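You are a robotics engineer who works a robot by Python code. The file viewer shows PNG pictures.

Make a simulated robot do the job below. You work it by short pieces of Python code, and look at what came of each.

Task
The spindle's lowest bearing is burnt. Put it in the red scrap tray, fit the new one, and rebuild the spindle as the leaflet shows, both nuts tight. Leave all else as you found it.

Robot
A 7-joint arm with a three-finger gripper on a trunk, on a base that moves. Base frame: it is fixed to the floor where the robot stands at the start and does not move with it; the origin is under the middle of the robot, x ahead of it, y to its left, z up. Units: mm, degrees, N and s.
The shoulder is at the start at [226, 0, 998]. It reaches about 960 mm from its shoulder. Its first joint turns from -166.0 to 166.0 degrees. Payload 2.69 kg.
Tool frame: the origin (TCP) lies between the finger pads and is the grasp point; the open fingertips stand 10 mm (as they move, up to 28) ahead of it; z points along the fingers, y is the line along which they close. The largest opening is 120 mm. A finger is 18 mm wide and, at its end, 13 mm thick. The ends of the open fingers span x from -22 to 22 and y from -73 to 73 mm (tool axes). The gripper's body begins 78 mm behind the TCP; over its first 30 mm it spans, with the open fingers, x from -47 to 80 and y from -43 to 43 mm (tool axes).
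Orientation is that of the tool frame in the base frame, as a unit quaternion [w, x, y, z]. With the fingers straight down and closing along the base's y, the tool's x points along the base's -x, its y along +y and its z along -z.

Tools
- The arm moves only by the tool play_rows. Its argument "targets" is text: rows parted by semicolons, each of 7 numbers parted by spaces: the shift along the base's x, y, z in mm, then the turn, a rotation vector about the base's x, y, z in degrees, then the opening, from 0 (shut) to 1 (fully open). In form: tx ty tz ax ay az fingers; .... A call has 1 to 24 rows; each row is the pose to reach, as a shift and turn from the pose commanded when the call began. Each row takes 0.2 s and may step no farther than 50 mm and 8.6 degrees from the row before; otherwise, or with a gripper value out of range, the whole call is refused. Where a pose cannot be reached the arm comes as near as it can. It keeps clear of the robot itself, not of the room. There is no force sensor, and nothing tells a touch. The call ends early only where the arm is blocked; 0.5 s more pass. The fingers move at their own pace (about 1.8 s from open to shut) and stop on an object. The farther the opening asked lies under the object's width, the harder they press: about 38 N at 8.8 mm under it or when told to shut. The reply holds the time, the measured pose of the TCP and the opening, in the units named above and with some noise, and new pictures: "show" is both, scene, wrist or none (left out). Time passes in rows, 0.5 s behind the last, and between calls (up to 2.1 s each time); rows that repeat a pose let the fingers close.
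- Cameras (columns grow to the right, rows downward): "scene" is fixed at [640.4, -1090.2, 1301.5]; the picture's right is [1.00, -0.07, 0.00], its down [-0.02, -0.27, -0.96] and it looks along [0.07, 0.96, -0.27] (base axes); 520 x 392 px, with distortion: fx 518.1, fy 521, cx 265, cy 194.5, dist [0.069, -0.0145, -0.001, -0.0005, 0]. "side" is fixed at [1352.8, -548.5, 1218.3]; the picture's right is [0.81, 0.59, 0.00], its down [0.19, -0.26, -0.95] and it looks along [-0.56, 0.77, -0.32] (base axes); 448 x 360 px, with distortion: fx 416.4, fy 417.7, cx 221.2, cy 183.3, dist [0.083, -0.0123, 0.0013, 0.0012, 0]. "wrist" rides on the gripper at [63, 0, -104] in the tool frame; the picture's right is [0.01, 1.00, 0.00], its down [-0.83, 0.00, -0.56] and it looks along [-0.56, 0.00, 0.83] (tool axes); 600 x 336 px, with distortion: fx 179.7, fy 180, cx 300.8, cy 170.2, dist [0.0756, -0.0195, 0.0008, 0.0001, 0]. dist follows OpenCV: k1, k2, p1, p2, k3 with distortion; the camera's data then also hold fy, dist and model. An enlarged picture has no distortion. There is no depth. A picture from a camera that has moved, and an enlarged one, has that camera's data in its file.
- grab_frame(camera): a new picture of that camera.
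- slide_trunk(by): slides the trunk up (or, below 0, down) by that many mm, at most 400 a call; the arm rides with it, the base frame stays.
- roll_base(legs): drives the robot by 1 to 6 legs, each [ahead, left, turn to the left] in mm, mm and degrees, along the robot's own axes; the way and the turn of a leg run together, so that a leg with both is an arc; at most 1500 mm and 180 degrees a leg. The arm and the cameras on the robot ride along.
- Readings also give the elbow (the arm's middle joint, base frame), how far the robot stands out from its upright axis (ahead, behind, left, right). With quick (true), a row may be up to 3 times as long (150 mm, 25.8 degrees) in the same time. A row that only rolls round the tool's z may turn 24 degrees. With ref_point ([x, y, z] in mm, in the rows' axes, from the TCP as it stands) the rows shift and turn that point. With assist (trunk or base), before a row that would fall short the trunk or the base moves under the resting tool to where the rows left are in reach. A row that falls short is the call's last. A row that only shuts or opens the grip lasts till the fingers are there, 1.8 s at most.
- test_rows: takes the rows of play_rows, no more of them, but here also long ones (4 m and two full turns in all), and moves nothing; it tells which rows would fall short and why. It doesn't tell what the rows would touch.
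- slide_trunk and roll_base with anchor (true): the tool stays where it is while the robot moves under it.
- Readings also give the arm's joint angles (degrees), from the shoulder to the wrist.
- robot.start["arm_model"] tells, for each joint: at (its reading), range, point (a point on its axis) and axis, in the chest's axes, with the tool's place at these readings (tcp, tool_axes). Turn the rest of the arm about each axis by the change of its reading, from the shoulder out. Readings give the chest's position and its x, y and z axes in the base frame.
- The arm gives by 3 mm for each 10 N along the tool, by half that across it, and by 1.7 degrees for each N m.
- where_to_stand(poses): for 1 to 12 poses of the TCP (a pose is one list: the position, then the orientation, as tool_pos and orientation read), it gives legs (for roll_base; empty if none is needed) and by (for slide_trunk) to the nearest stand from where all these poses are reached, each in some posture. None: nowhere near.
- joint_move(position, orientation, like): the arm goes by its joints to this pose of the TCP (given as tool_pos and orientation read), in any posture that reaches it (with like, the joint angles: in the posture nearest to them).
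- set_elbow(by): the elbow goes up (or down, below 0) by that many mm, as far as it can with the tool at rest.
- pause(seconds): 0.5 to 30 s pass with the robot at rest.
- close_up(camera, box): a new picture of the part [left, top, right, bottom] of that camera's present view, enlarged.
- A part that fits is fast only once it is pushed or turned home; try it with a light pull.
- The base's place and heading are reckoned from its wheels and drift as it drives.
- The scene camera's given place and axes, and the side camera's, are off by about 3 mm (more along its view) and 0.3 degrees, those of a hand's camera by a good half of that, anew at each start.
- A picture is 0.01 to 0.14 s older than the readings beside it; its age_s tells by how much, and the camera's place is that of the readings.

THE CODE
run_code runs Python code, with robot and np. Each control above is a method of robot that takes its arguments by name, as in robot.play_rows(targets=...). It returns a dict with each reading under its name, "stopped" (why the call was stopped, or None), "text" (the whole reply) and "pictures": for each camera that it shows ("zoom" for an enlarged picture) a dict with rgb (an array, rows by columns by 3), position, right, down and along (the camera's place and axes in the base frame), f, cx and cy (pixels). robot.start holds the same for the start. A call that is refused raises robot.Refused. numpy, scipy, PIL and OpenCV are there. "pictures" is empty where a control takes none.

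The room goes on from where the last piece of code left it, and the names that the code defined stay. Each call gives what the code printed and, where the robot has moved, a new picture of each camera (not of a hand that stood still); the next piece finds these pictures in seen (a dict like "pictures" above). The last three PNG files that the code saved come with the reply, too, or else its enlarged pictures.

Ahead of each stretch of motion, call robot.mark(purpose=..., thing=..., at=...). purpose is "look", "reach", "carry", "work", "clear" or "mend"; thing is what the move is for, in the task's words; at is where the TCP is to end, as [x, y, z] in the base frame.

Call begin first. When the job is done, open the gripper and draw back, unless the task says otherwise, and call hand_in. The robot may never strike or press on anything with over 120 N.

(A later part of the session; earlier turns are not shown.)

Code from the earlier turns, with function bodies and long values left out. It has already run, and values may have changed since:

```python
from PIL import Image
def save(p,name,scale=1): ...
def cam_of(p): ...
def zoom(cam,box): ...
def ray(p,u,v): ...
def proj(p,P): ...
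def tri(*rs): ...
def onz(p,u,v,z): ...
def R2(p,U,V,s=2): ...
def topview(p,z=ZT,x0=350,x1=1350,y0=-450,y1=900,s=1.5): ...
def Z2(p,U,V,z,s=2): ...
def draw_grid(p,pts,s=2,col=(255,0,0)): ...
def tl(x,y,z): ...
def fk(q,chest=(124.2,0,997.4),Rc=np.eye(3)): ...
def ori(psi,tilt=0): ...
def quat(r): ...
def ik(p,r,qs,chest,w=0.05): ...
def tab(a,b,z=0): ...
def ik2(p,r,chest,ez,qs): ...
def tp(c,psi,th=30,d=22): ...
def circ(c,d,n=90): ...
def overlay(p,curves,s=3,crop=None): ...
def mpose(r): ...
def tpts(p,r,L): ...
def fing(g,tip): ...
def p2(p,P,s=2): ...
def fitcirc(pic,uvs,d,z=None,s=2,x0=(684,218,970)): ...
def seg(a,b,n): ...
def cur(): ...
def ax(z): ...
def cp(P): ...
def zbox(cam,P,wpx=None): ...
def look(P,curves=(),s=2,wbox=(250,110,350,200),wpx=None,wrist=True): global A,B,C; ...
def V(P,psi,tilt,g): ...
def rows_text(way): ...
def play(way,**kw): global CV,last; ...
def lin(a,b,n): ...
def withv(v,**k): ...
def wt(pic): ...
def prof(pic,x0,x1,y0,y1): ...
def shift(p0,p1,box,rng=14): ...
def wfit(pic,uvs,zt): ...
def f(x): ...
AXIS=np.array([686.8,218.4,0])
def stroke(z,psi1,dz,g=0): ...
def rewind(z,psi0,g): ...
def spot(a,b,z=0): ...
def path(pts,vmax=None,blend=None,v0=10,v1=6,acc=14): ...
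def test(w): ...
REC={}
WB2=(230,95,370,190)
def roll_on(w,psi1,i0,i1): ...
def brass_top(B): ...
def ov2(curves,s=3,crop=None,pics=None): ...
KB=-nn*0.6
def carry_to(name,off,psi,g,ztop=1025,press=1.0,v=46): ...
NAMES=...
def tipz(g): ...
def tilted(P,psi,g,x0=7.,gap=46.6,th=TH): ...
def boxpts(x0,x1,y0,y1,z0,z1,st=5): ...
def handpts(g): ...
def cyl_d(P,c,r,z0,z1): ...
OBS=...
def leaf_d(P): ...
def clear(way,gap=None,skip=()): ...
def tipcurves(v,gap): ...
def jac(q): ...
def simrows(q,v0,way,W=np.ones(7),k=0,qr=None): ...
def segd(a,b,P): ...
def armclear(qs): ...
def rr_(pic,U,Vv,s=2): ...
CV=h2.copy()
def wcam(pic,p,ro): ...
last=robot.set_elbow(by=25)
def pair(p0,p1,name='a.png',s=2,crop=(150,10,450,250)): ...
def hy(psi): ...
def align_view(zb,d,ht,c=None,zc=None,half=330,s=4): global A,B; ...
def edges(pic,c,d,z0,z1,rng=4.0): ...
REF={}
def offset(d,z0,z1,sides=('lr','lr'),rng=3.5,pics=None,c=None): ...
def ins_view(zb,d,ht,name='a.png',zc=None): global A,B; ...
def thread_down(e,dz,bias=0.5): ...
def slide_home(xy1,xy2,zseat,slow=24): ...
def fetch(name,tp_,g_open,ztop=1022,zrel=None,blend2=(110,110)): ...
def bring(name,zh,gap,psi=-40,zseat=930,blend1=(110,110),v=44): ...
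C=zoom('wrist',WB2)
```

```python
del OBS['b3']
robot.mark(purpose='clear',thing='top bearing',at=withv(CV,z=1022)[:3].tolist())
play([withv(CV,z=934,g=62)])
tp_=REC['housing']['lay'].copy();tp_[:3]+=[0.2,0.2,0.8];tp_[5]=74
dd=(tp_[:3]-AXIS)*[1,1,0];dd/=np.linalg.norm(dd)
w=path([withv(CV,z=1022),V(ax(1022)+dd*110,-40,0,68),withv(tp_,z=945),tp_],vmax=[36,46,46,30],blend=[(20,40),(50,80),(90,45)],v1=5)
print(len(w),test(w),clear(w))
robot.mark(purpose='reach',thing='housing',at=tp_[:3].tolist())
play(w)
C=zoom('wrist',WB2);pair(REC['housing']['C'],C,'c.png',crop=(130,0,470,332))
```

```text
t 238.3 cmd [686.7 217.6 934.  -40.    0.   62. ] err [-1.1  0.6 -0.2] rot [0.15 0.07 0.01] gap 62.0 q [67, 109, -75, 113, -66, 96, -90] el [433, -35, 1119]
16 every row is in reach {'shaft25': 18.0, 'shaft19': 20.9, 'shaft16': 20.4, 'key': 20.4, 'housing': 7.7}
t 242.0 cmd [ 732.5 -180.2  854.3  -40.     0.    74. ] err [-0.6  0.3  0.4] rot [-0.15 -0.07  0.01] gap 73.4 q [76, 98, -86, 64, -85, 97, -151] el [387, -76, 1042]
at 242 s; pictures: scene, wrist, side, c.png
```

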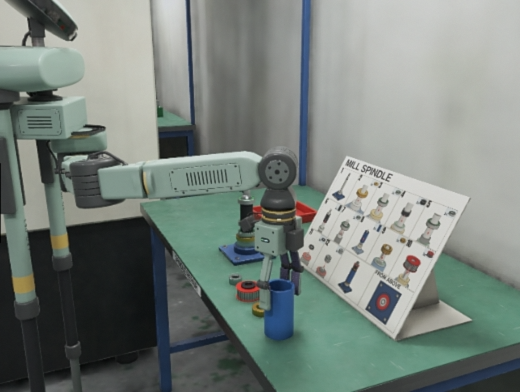

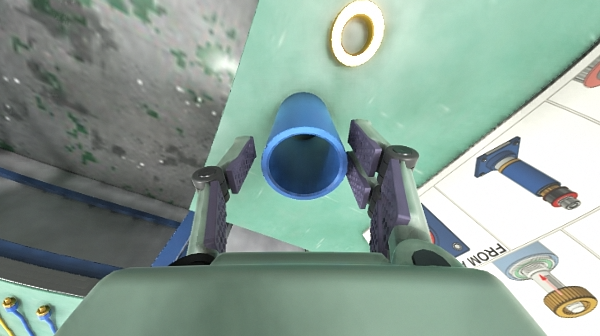

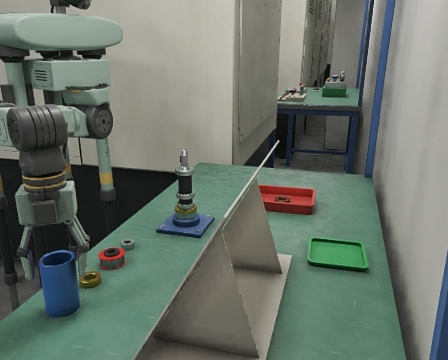

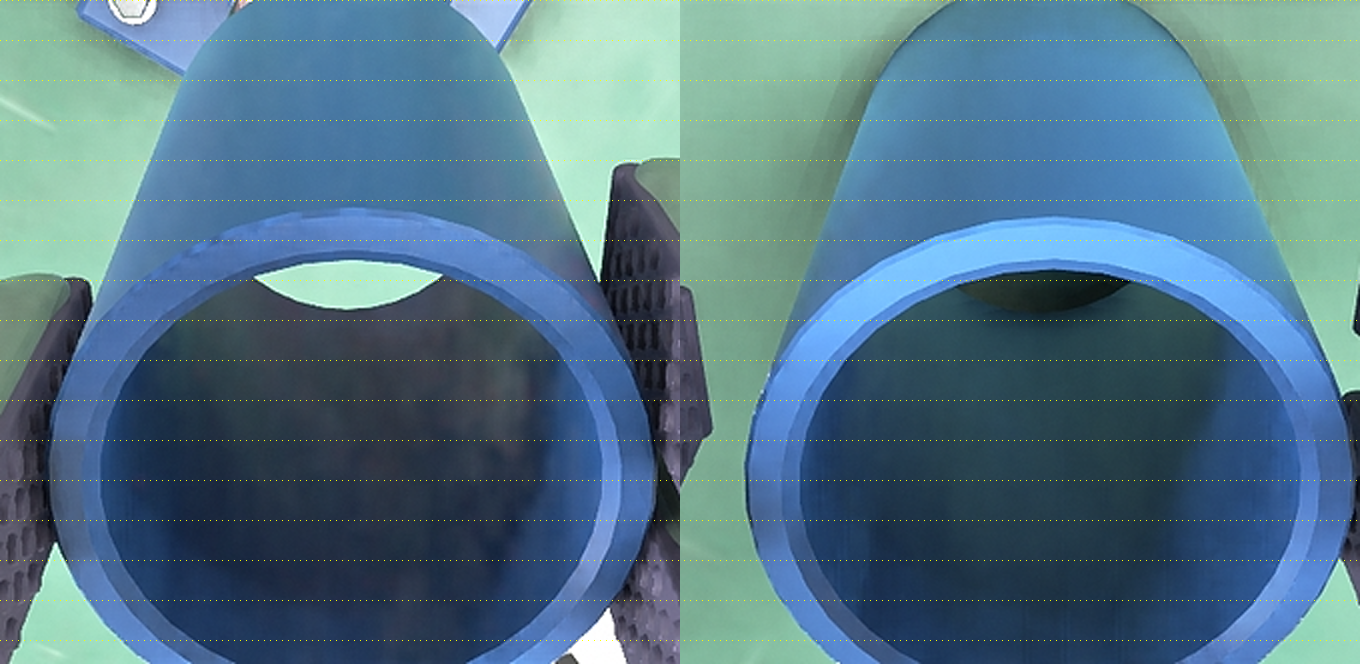

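```python
import inspect
print(CV)
for k in ['housing','brass','pulley','nut']:
    print(k,{kk:(np.round(v,1) if not isinstance(v,dict) else 'pic') for kk,v in REC[k].items()})
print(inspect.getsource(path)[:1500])
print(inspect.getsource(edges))
print(REF,KB,hy(-40))
c=zoom('wrist',WB2)
pair(REC['housing']['Cl'],c,'a.png',s=1,crop=(0,0,600,336))
pair(REC['housing']['Cg'],REC['housing']['C'],'b.png',s=1,crop=(0,0,600,336))
save(robot.grab_frame(camera='scene')['pictures']['scene'],'c.png',2)
```

```text
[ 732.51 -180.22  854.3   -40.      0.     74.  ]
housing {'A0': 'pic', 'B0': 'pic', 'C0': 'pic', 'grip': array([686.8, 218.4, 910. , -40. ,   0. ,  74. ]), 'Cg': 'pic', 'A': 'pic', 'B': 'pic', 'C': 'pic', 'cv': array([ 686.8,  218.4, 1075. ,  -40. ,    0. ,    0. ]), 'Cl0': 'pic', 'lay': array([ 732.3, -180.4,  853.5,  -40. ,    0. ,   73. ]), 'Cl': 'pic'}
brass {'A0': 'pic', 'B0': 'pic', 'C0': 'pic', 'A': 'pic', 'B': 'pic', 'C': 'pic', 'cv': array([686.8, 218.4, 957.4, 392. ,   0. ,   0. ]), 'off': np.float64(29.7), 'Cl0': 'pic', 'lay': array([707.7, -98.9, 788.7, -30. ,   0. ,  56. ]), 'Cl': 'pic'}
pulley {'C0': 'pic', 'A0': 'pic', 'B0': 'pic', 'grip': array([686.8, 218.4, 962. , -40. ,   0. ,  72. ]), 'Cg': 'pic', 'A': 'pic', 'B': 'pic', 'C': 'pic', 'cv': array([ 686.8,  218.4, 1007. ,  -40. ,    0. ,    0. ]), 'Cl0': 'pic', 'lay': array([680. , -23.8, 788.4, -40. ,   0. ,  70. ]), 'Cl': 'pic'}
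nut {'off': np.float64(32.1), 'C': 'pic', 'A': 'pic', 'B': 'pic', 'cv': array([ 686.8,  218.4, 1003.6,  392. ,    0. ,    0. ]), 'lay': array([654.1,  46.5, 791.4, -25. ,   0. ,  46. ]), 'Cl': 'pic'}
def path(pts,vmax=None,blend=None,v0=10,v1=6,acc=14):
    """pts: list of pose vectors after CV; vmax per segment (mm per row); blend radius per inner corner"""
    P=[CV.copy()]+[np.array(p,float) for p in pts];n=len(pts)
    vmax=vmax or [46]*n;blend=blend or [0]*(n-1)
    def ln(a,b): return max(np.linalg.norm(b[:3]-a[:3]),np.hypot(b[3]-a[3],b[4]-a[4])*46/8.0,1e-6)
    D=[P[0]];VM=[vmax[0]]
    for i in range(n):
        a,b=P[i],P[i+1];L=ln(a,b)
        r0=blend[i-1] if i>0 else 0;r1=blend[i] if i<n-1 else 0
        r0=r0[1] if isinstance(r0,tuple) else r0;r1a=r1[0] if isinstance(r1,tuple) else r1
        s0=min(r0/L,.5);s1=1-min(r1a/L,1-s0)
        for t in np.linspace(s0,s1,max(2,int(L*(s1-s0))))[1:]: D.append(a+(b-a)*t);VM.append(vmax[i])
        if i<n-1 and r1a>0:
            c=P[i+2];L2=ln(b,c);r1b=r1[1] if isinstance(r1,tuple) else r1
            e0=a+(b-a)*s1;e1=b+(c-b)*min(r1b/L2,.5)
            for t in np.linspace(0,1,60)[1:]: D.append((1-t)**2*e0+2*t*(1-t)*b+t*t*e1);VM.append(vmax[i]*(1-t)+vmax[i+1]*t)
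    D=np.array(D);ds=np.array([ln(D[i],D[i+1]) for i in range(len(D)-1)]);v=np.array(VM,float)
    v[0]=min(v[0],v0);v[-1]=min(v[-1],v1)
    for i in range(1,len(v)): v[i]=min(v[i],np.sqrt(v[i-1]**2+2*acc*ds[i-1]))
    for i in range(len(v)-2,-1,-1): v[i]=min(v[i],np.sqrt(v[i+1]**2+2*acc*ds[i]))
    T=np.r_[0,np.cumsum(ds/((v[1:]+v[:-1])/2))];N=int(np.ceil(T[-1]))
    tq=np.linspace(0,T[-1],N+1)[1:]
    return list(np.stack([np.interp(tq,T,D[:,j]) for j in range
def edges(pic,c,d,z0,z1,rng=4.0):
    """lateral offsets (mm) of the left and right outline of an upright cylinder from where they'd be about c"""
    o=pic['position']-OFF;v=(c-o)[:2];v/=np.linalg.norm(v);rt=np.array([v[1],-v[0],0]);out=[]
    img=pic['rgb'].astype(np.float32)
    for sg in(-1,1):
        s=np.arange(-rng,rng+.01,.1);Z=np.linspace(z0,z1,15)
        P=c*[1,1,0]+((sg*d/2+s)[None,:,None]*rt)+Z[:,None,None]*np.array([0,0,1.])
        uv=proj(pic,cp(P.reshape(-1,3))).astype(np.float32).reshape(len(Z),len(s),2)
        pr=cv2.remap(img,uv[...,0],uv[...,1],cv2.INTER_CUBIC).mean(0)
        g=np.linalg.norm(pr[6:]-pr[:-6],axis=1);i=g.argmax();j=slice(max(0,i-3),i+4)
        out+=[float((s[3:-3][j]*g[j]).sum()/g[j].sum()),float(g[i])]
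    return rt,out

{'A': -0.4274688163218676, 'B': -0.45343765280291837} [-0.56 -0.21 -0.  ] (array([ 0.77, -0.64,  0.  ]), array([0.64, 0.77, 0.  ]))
at 242 s; pictures: a.png, b.png, c.png
```

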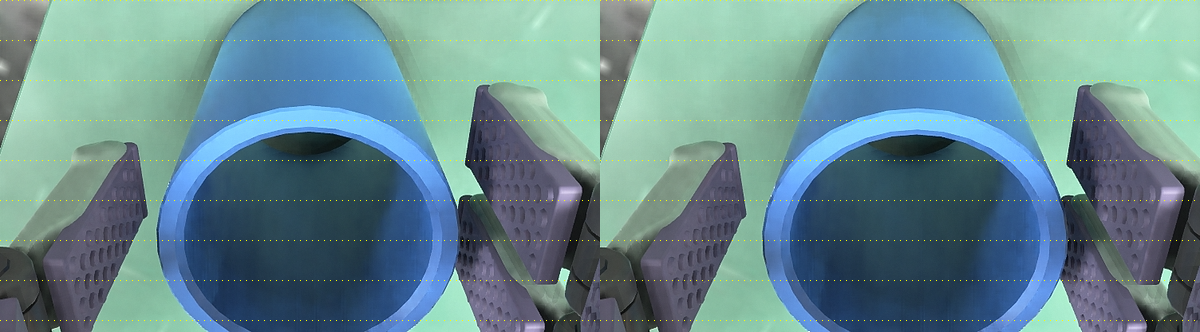

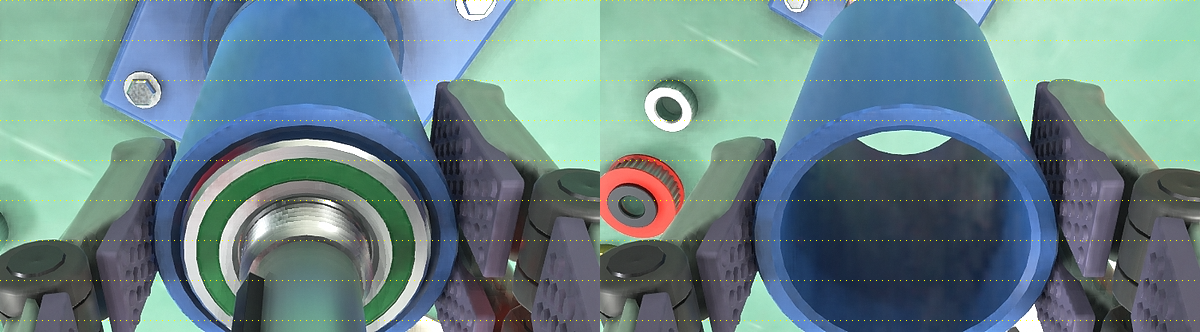

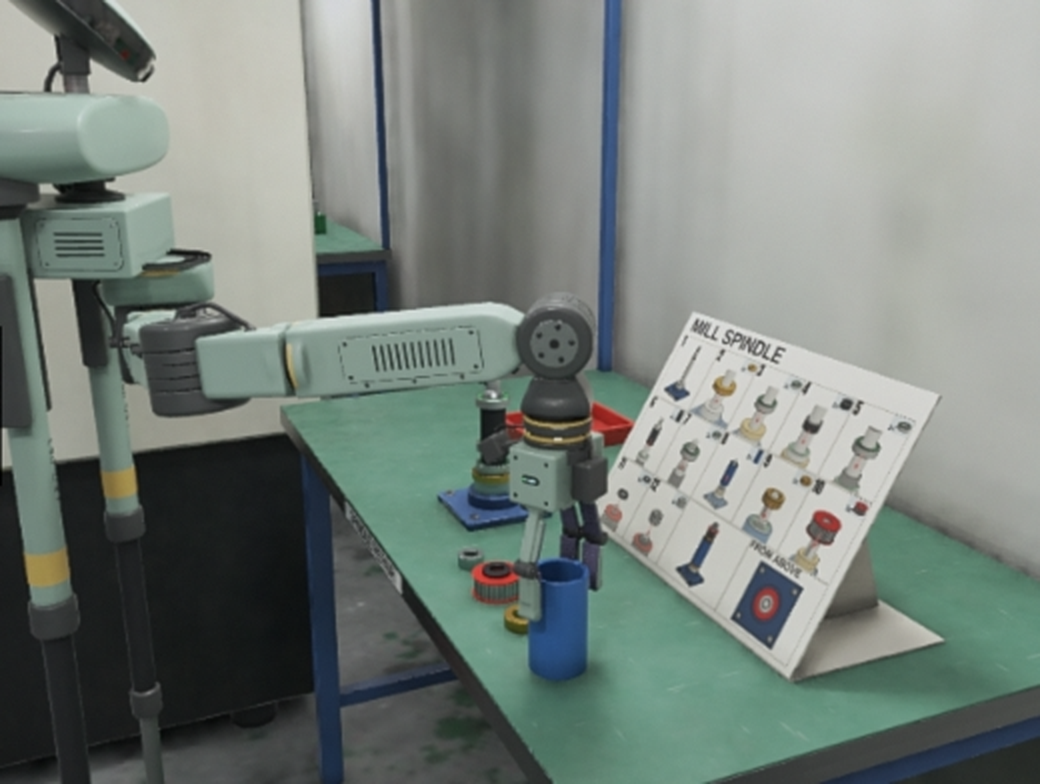

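```python
h,y=hy(-40)
robot.mark(purpose='reach',thing=NAMES['housing'],at=(CV[:3]+1.4*y).tolist())
a=CV.copy();a[:3]+=1.4*y+0.3*h;a[2]=854.0
play([withv(a,g=66),withv(a,g=0)])
REC['housing']['Cp']=zoom('wrist',WB2)
pair(REC['housing']['C'],REC['housing']['Cp'],'a.png',s=1,crop=(0,0,600,336))
d=CV[:3]-AXIS;d[2]=0;d/=np.linalg.norm(d)
w=path([withv(CV,z=945),V(ax(1090)+d*110,-40,0,0),V(ax(1090),-40,0,0),V(ax(1075),-40,0,0)],vmax=[40,42,36,12],blend=[(50,60),(50,50),(35,8)],v0=6,v1=5,acc=11)
print(len(w),test(w));print(np.round(w,0)[:,:3])
```

```text
t 243.0 cmd [ 733.6 -179.3  854.   -40.     0.     0. ] err [-0.1 -0.7 -0.5] rot [-0.15 -0.07  0.01] gap 57.5 q [76, 98, -86, 64, -85, 97, -151] el [389, -76, 1042]
16 every row is in reach
[[ 734. -179.  865.]
 [ 734. -179.  887.]
 [ 733. -176.  919.]
 [ 731. -155.  952.]
 [ 727. -121.  974.]
 [ 722.  -84.  993.]
 [ 718.  -48. 1011.]
 [ 714.  -11. 1029.]
 [ 710.   25. 1048.]
 [ 705.   62. 1066.]
 [ 701.   99. 1081.]
 [ 697.  135. 1089.]
 [ 692.  171. 1090.]
 [ 689.  200. 1089.]
 [ 687.  218. 1085.]
 [ 687.  218. 1075.]]
at 243 s; pictures: scene, wrist, side, a.png
```

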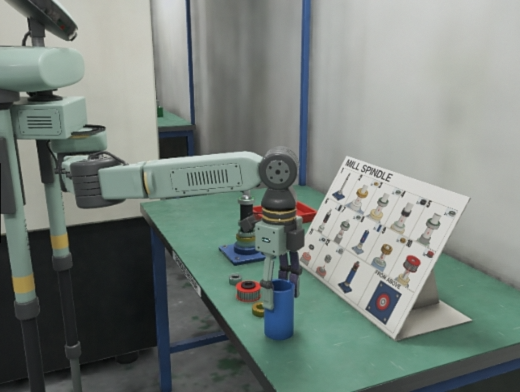

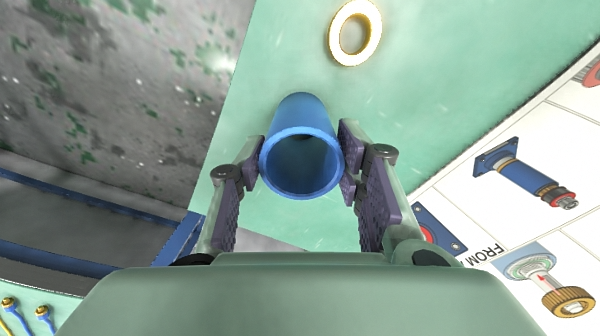

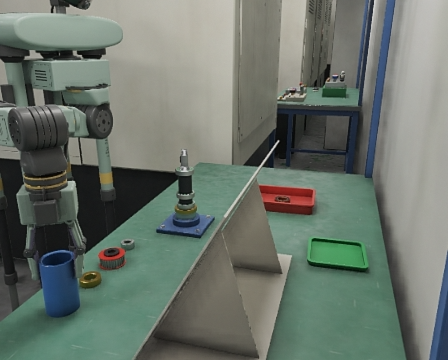

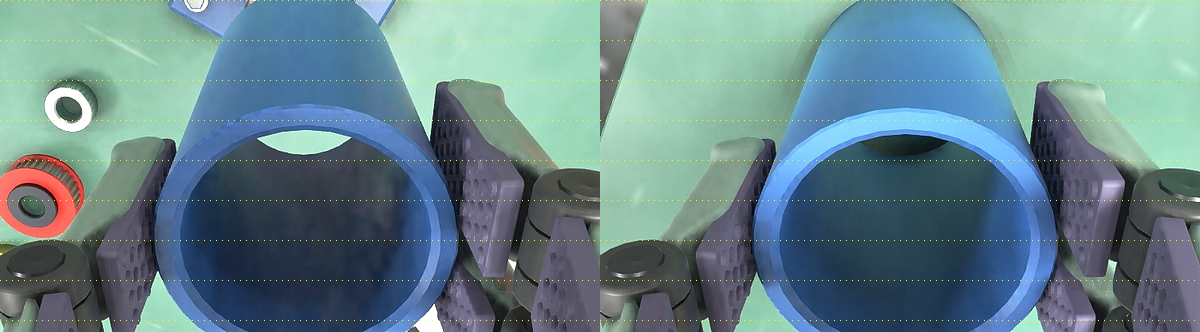

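```python
robot.mark(purpose='carry',thing=NAMES['housing'],at=ax(910).tolist())
play(w)
A=zbox('scene',ax(1000));B=zbox('side',ax(1000));C=zoom('wrist',WB2)
Image.fromarray(ov2([circ(ax(980),57,30),circ(ax(1030),57,30),circ(ax(970.5),12.6,12)],2)).save('a.png')
pair(REC['housing']['C'],C,'c.png',s=1,crop=(0,0,600,336))
e=offset(57,986,1010)
e2=offset(57,1015,1040)
```

```text
t 246.6 cmd [ 686.8  218.4 1075.   -40.     0.     0. ] err [-0.1  1.2  0.2] rot [-0.11  0.04  0.01] gap 57.5 q [64, 120, -65, 97, -55, 107, -95] el [426, -1, 1184]
Traceback (most recent call last):
  File "code97", line 4, in <module>
    Image.fromarray(ov2([circ(ax(980),57,30),circ(ax(1030),57,30),circ(ax(970.5),12.6,12)],2)).save('a.png')
                    ~~~^^^^^^^^^^^^^^^^^^^^^^^^^^^^^^^^^^^^^^^^^^^^^^^^^^^^^^^^^^^^^^^^^^^^^^
  File "code35", line 10, in ov2
    return np.hstack(ims)
           ~~~~~~~~~^^^^^
ValueError: all the input array dimensions except for the concatenation axis must match exactly, but along dimension 0, the array at index 0 has size 784 and the array at index 1 has size 716
at 247 s; pictures: scene, wrist, side, 456_zoom.png, 457_zoom.png, 458_zoom.png
```

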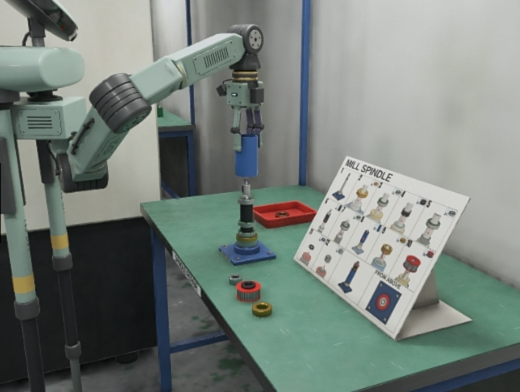

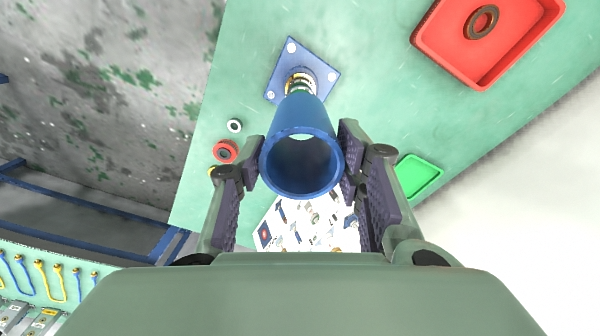

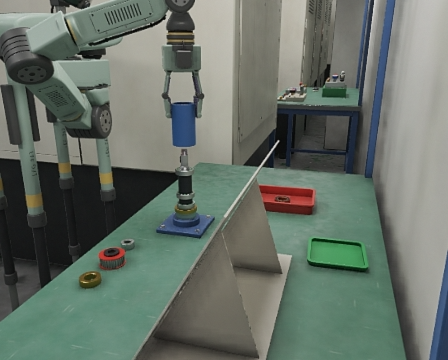

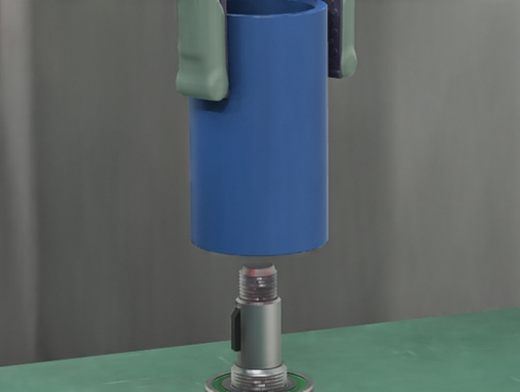

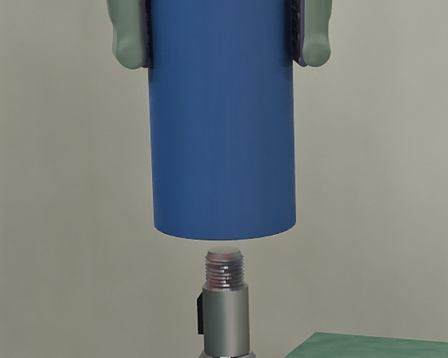

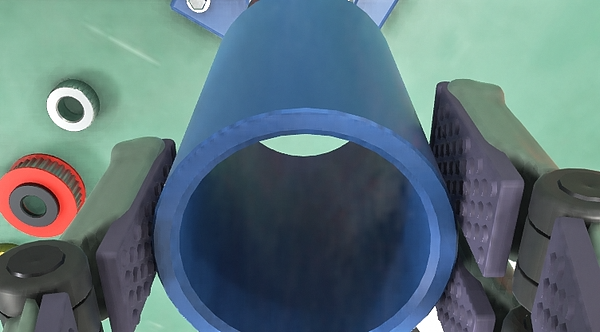

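```python
Image.fromarray(ov2([circ(ax(980),57,30),circ(ax(1030),57,30),circ(ax(970.5),12.6,12)],3,(ax(995),450))).save('a.png')
e=offset(57,986,1005)
e2=offset(57,1015,1035)
print('orig');offset(57,986,1005,pics=(REC['housing']['A'],REC['housing']['B']))
print('orig seated');offset(57,860,880,pics=(REC['housing']['A0'],REC['housing']['B0']))
save(REC['housing']['A0'],'b.png');save(REC['housing']['B0'],'c.png')
```

```text
A [ 0.09 19.98  1.13 66.69]
  B [ -0.08 122.82   0.91 119.32]
  offset from the shaft [1.04 0.13]
  A [ 0.1  19.31  1.21 60.69]
  B [ -0.1  111.01   0.9  129.99]
  offset from the shaft [1.08 0.06]
orig
  A [ 1.09 17.44  2.01 51.24]
  B [  0.79  96.66   1.7  110.74]
  offset from the shaft [1.99 0.3 ]
orig seated
  A [-0.79 42.68  0.38 72.09]
  B [-0.78 99.82  0.2  74.64]
  offset from the shaft [ 0.22 -0.01]
at 247 s; pictures: a.png, b.png, c.png
```

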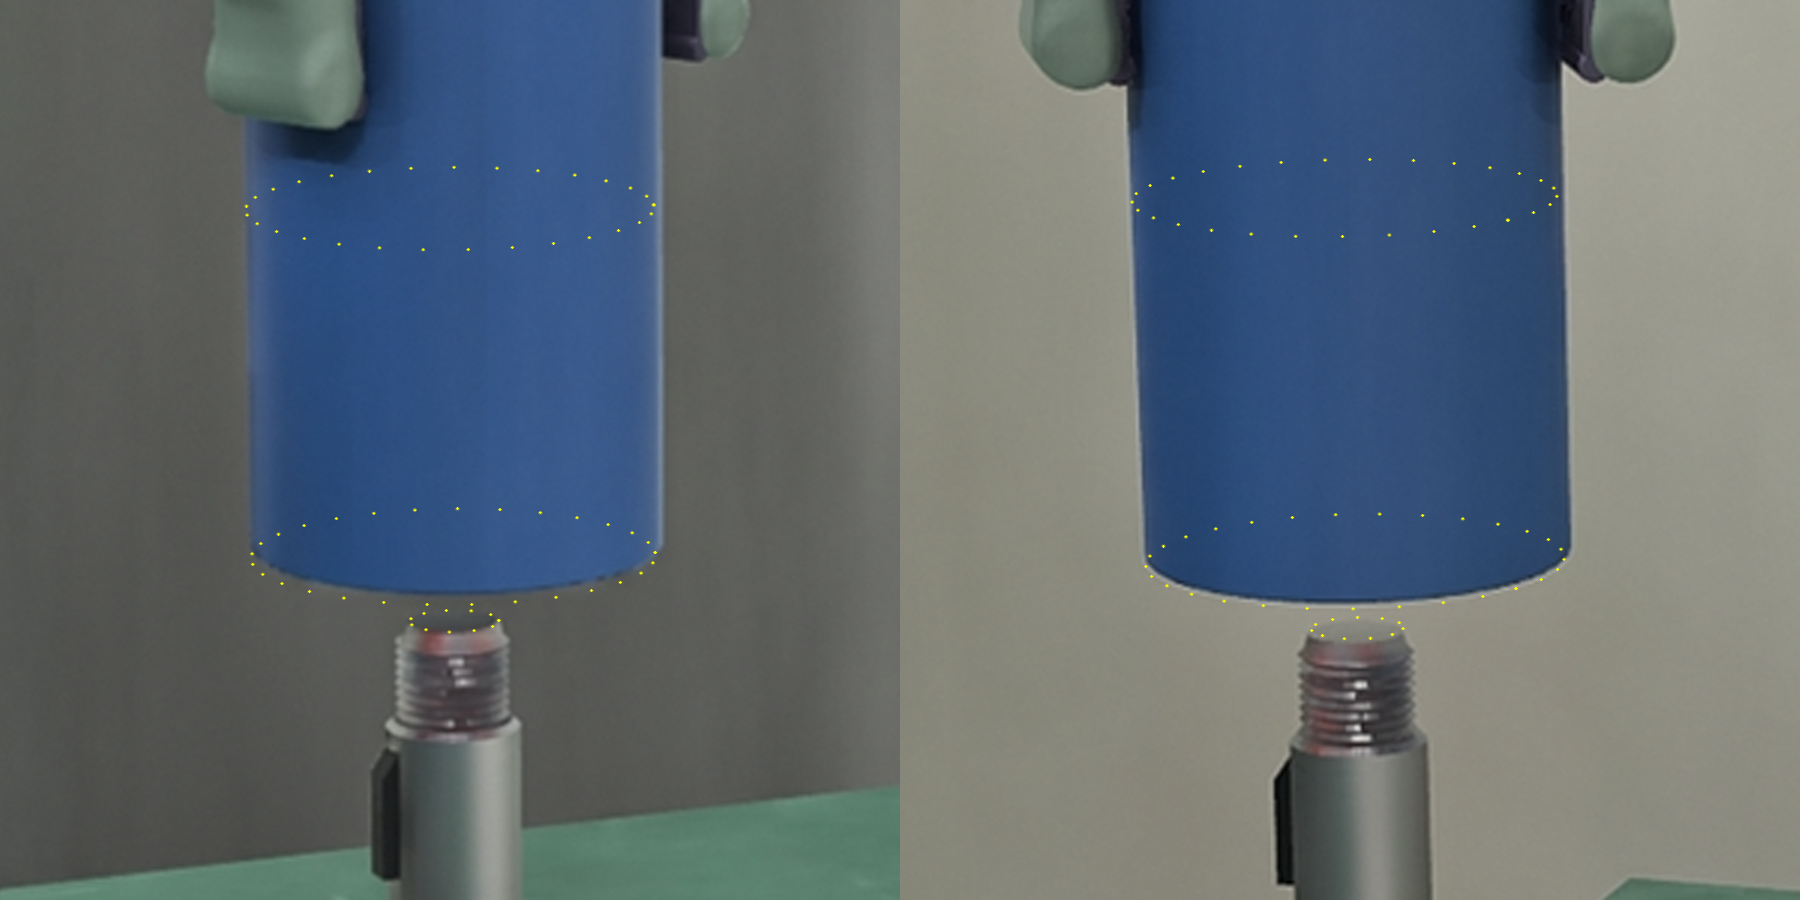

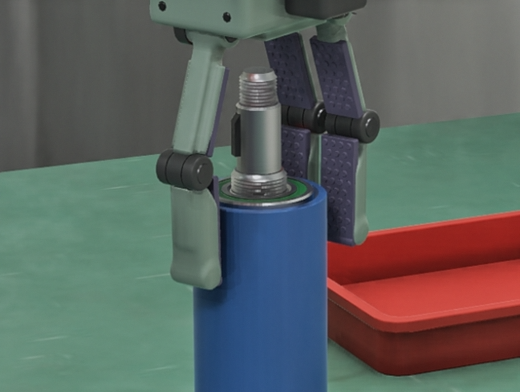

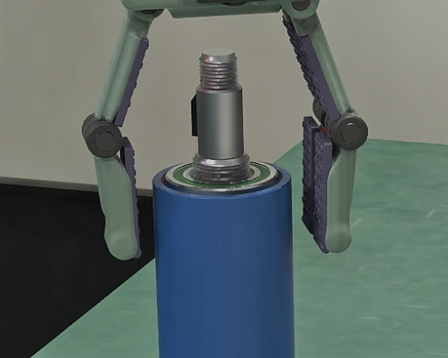

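```python
a=CV.copy();a[0]-=0.9;a[1]+=0.2
play(path([withv(a,z=1065),withv(a,z=1017)],vmax=[14,18],blend=[3],v0=6,v1=4))
A=zbox('scene',ax(935));B=zbox('side',ax(935))
Image.fromarray(ov2([circ(ax(923),57,30),circ(ax(917.5),47,30)],3,(ax(925),450))).save('a.png')
e=offset(57,930,950)
```

```text
t 247.8 cmd [ 685.9  218.6 1017.   -40.     0.     0. ] err [-0.1  0.3  1.5] rot [0.   0.   0.01] gap 57.5 q [66, 116, -68, 104, -59, 102, -93] el [428, -18, 1159]
  A [ 0.09 16.51  1.18 38.02]
  B [ -0.59  99.54   0.48 121.87]
  offset from the shaft [ 1.05 -0.58]
at 248 s; pictures: scene, wrist, side, a.png
```

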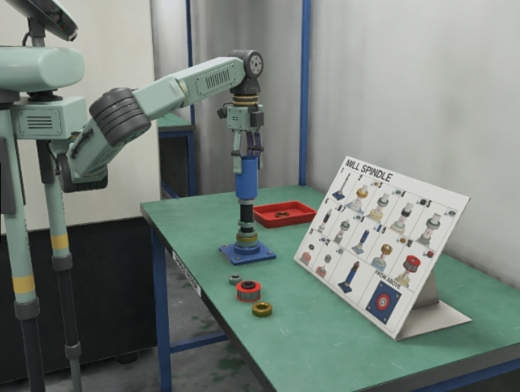

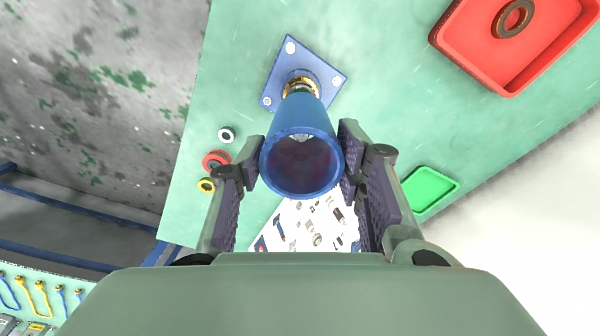

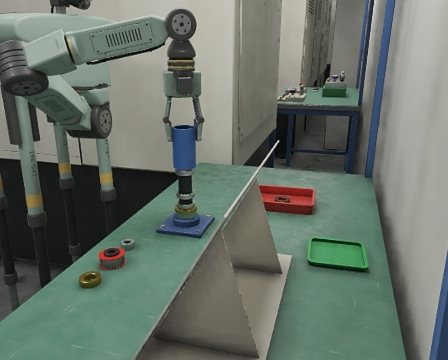

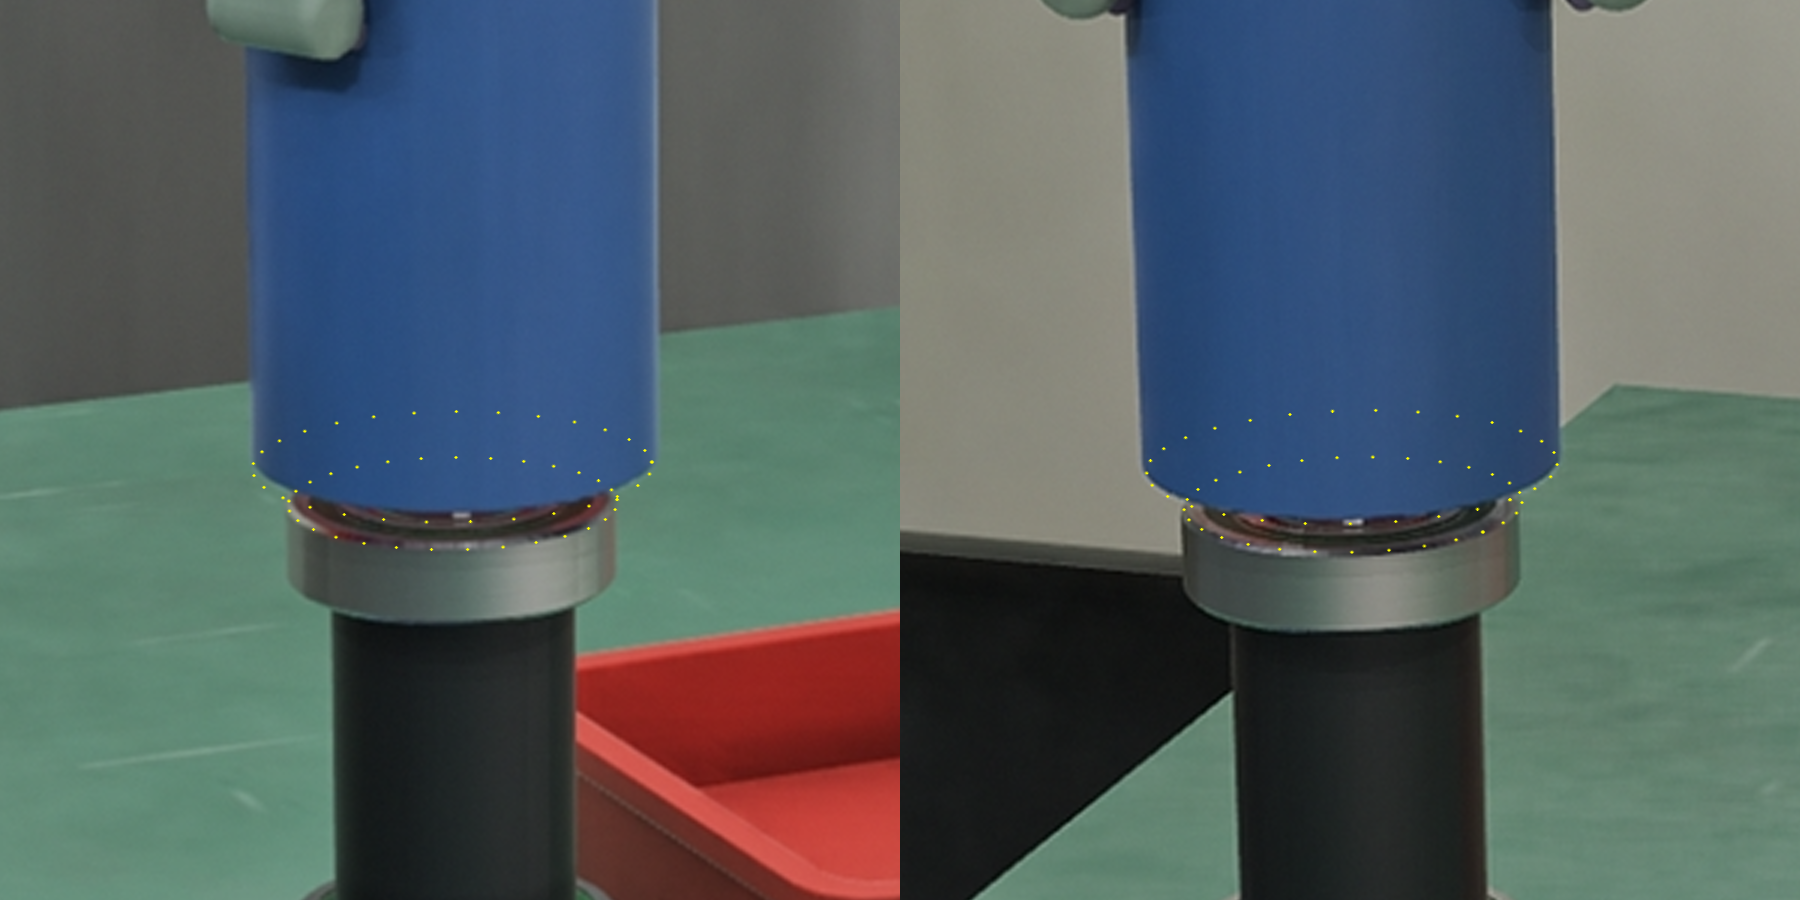

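```python
robot.mark(purpose='carry',thing=NAMES['housing'],at=ax(909).tolist())
a=CV.copy();a[0]-=0.6;a[1]+=0.4
play(path([withv(a,z=1015),withv(a,z=1003),withv(a,z=951)],vmax=[4,6,15],v0=3,v1=4))
A=zbox('scene',ax(860));B=zbox('side',ax(860))
Image.fromarray(ov2([circ(ax(857),57,30)],3,(ax(850),450))).save('a.png')
e=offset(57,864,884)
pair(REC['housing']['Cp'],zoom('wrist',WB2),'c.png',s=1,crop=(0,0,600,336))
```

```text
t 249.6 cmd [685.3 219.  951.  -40.    0.    0. ] err [ 0.3 -0.3 -0.4] rot [-0.11  0.04  0.01] gap 57.5 q [67, 111, -74, 112, -64, 96, -90] el [430, -28, 1133]
  A [-1.   53.    0.01 72.53]
  B [-0.58 56.04  0.29 66.61]
  offset from the shaft [-0.05  0.53]
at 250 s; pictures: scene, wrist, side, a.png, c.png
```

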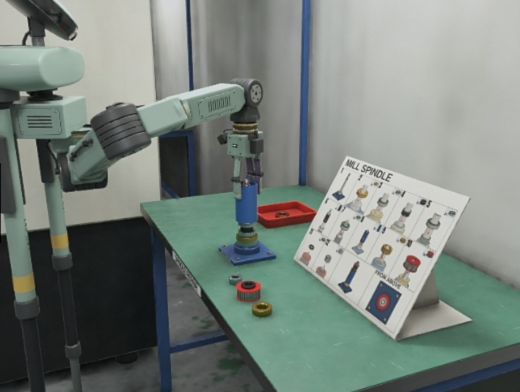

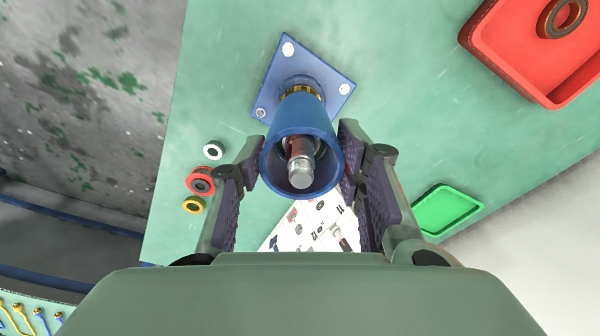

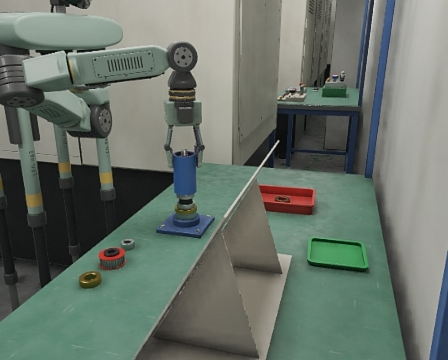

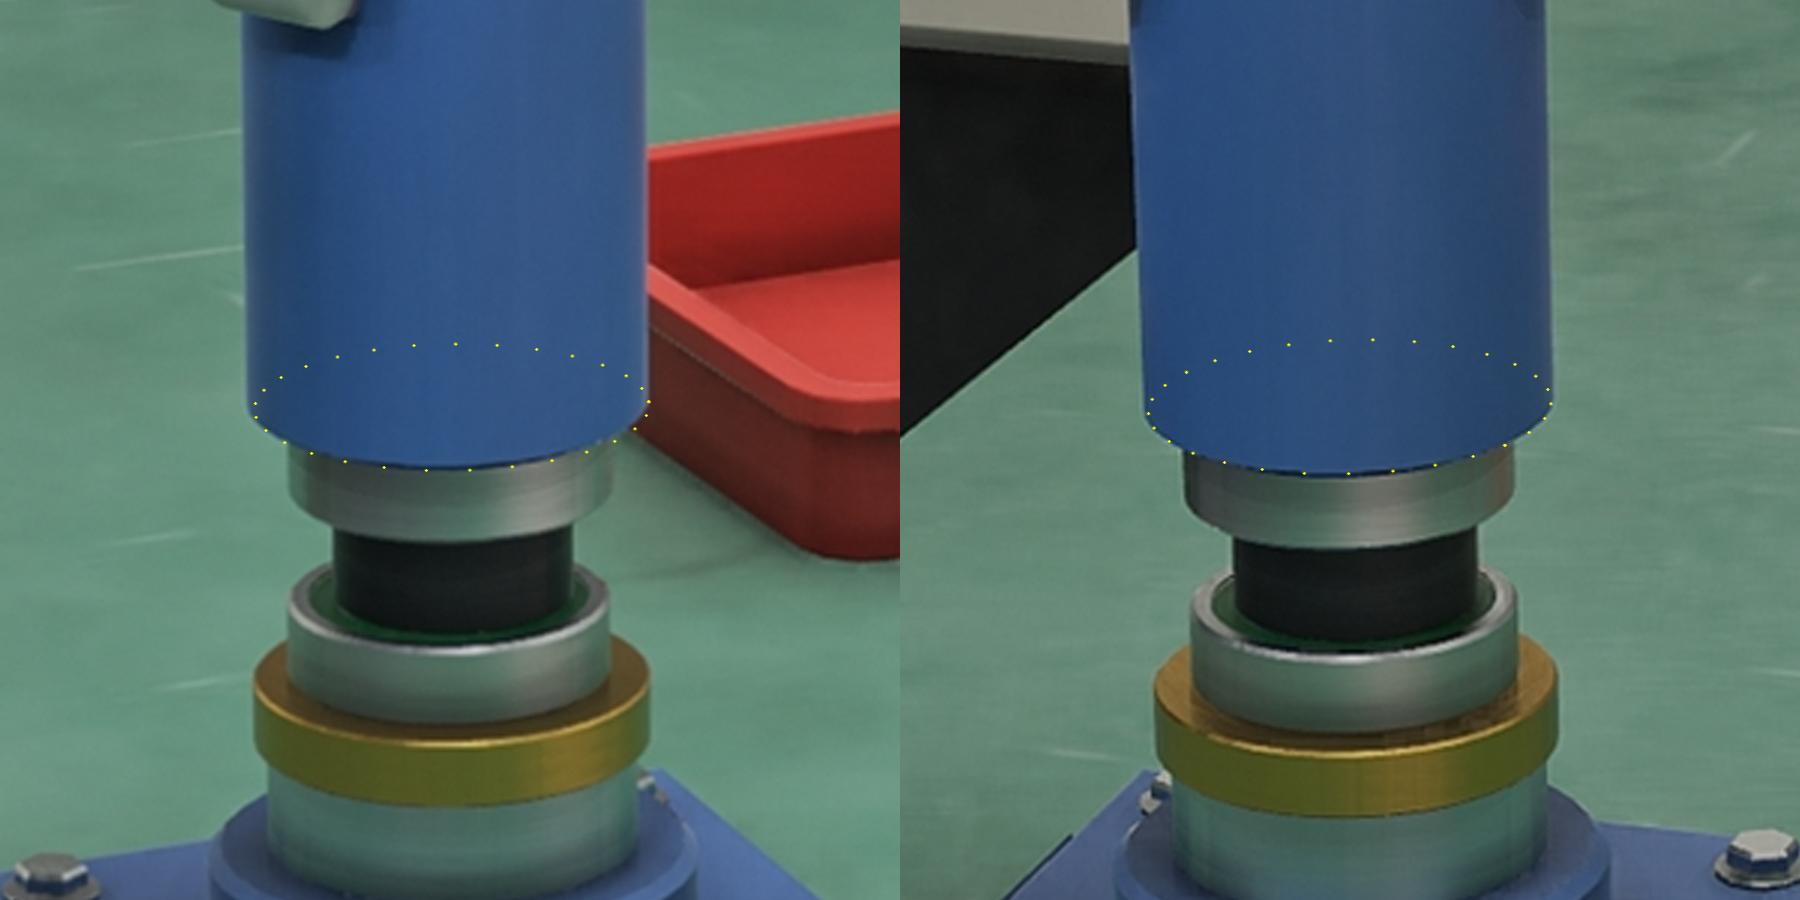

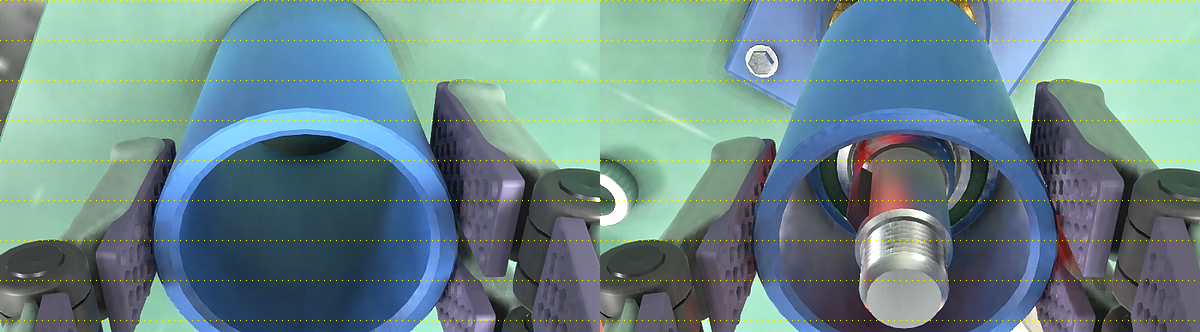

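```python
a=CV.copy();a[0]+=0.2;a[1]-=0.2
w=path([withv(a,z=946),withv(a,z=908.2)],vmax=[4,7],v0=3,v1=3)
play(w)
A=zbox('scene',ax(850));B=zbox('side',ax(850))
Image.fromarray(ov2([circ(ax(815),57,30)],3,(ax(840),450))).save('a.png')
C=zoom('wrist',WB2)
pair(REC['housing']['Cg'],C,'c.png',s=1,crop=(0,0,600,336))
A=zbox('scene',ax(925));B=zbox('side',ax(925))
Image.fromarray(np.vstack([ov2([circ(ax(916),57,30)],3,(ax(915),280),pics=p) for p in [(A,B),(REC['housing']['A0'],REC['housing']['B0'])]])).save('b.png')
```

```text
t 251.2 cmd [685.5 218.8 908.2 -40.    0.    0. ] err [ 0.1 -0.6  1.2] rot [-0.15 -0.07  0.01] gap 57.5 q [67, 109, -78, 115, -68, 92, -90] el [432, -38, 1117]
at 251 s; pictures: scene, wrist, side, a.png, c.png, b.png
```

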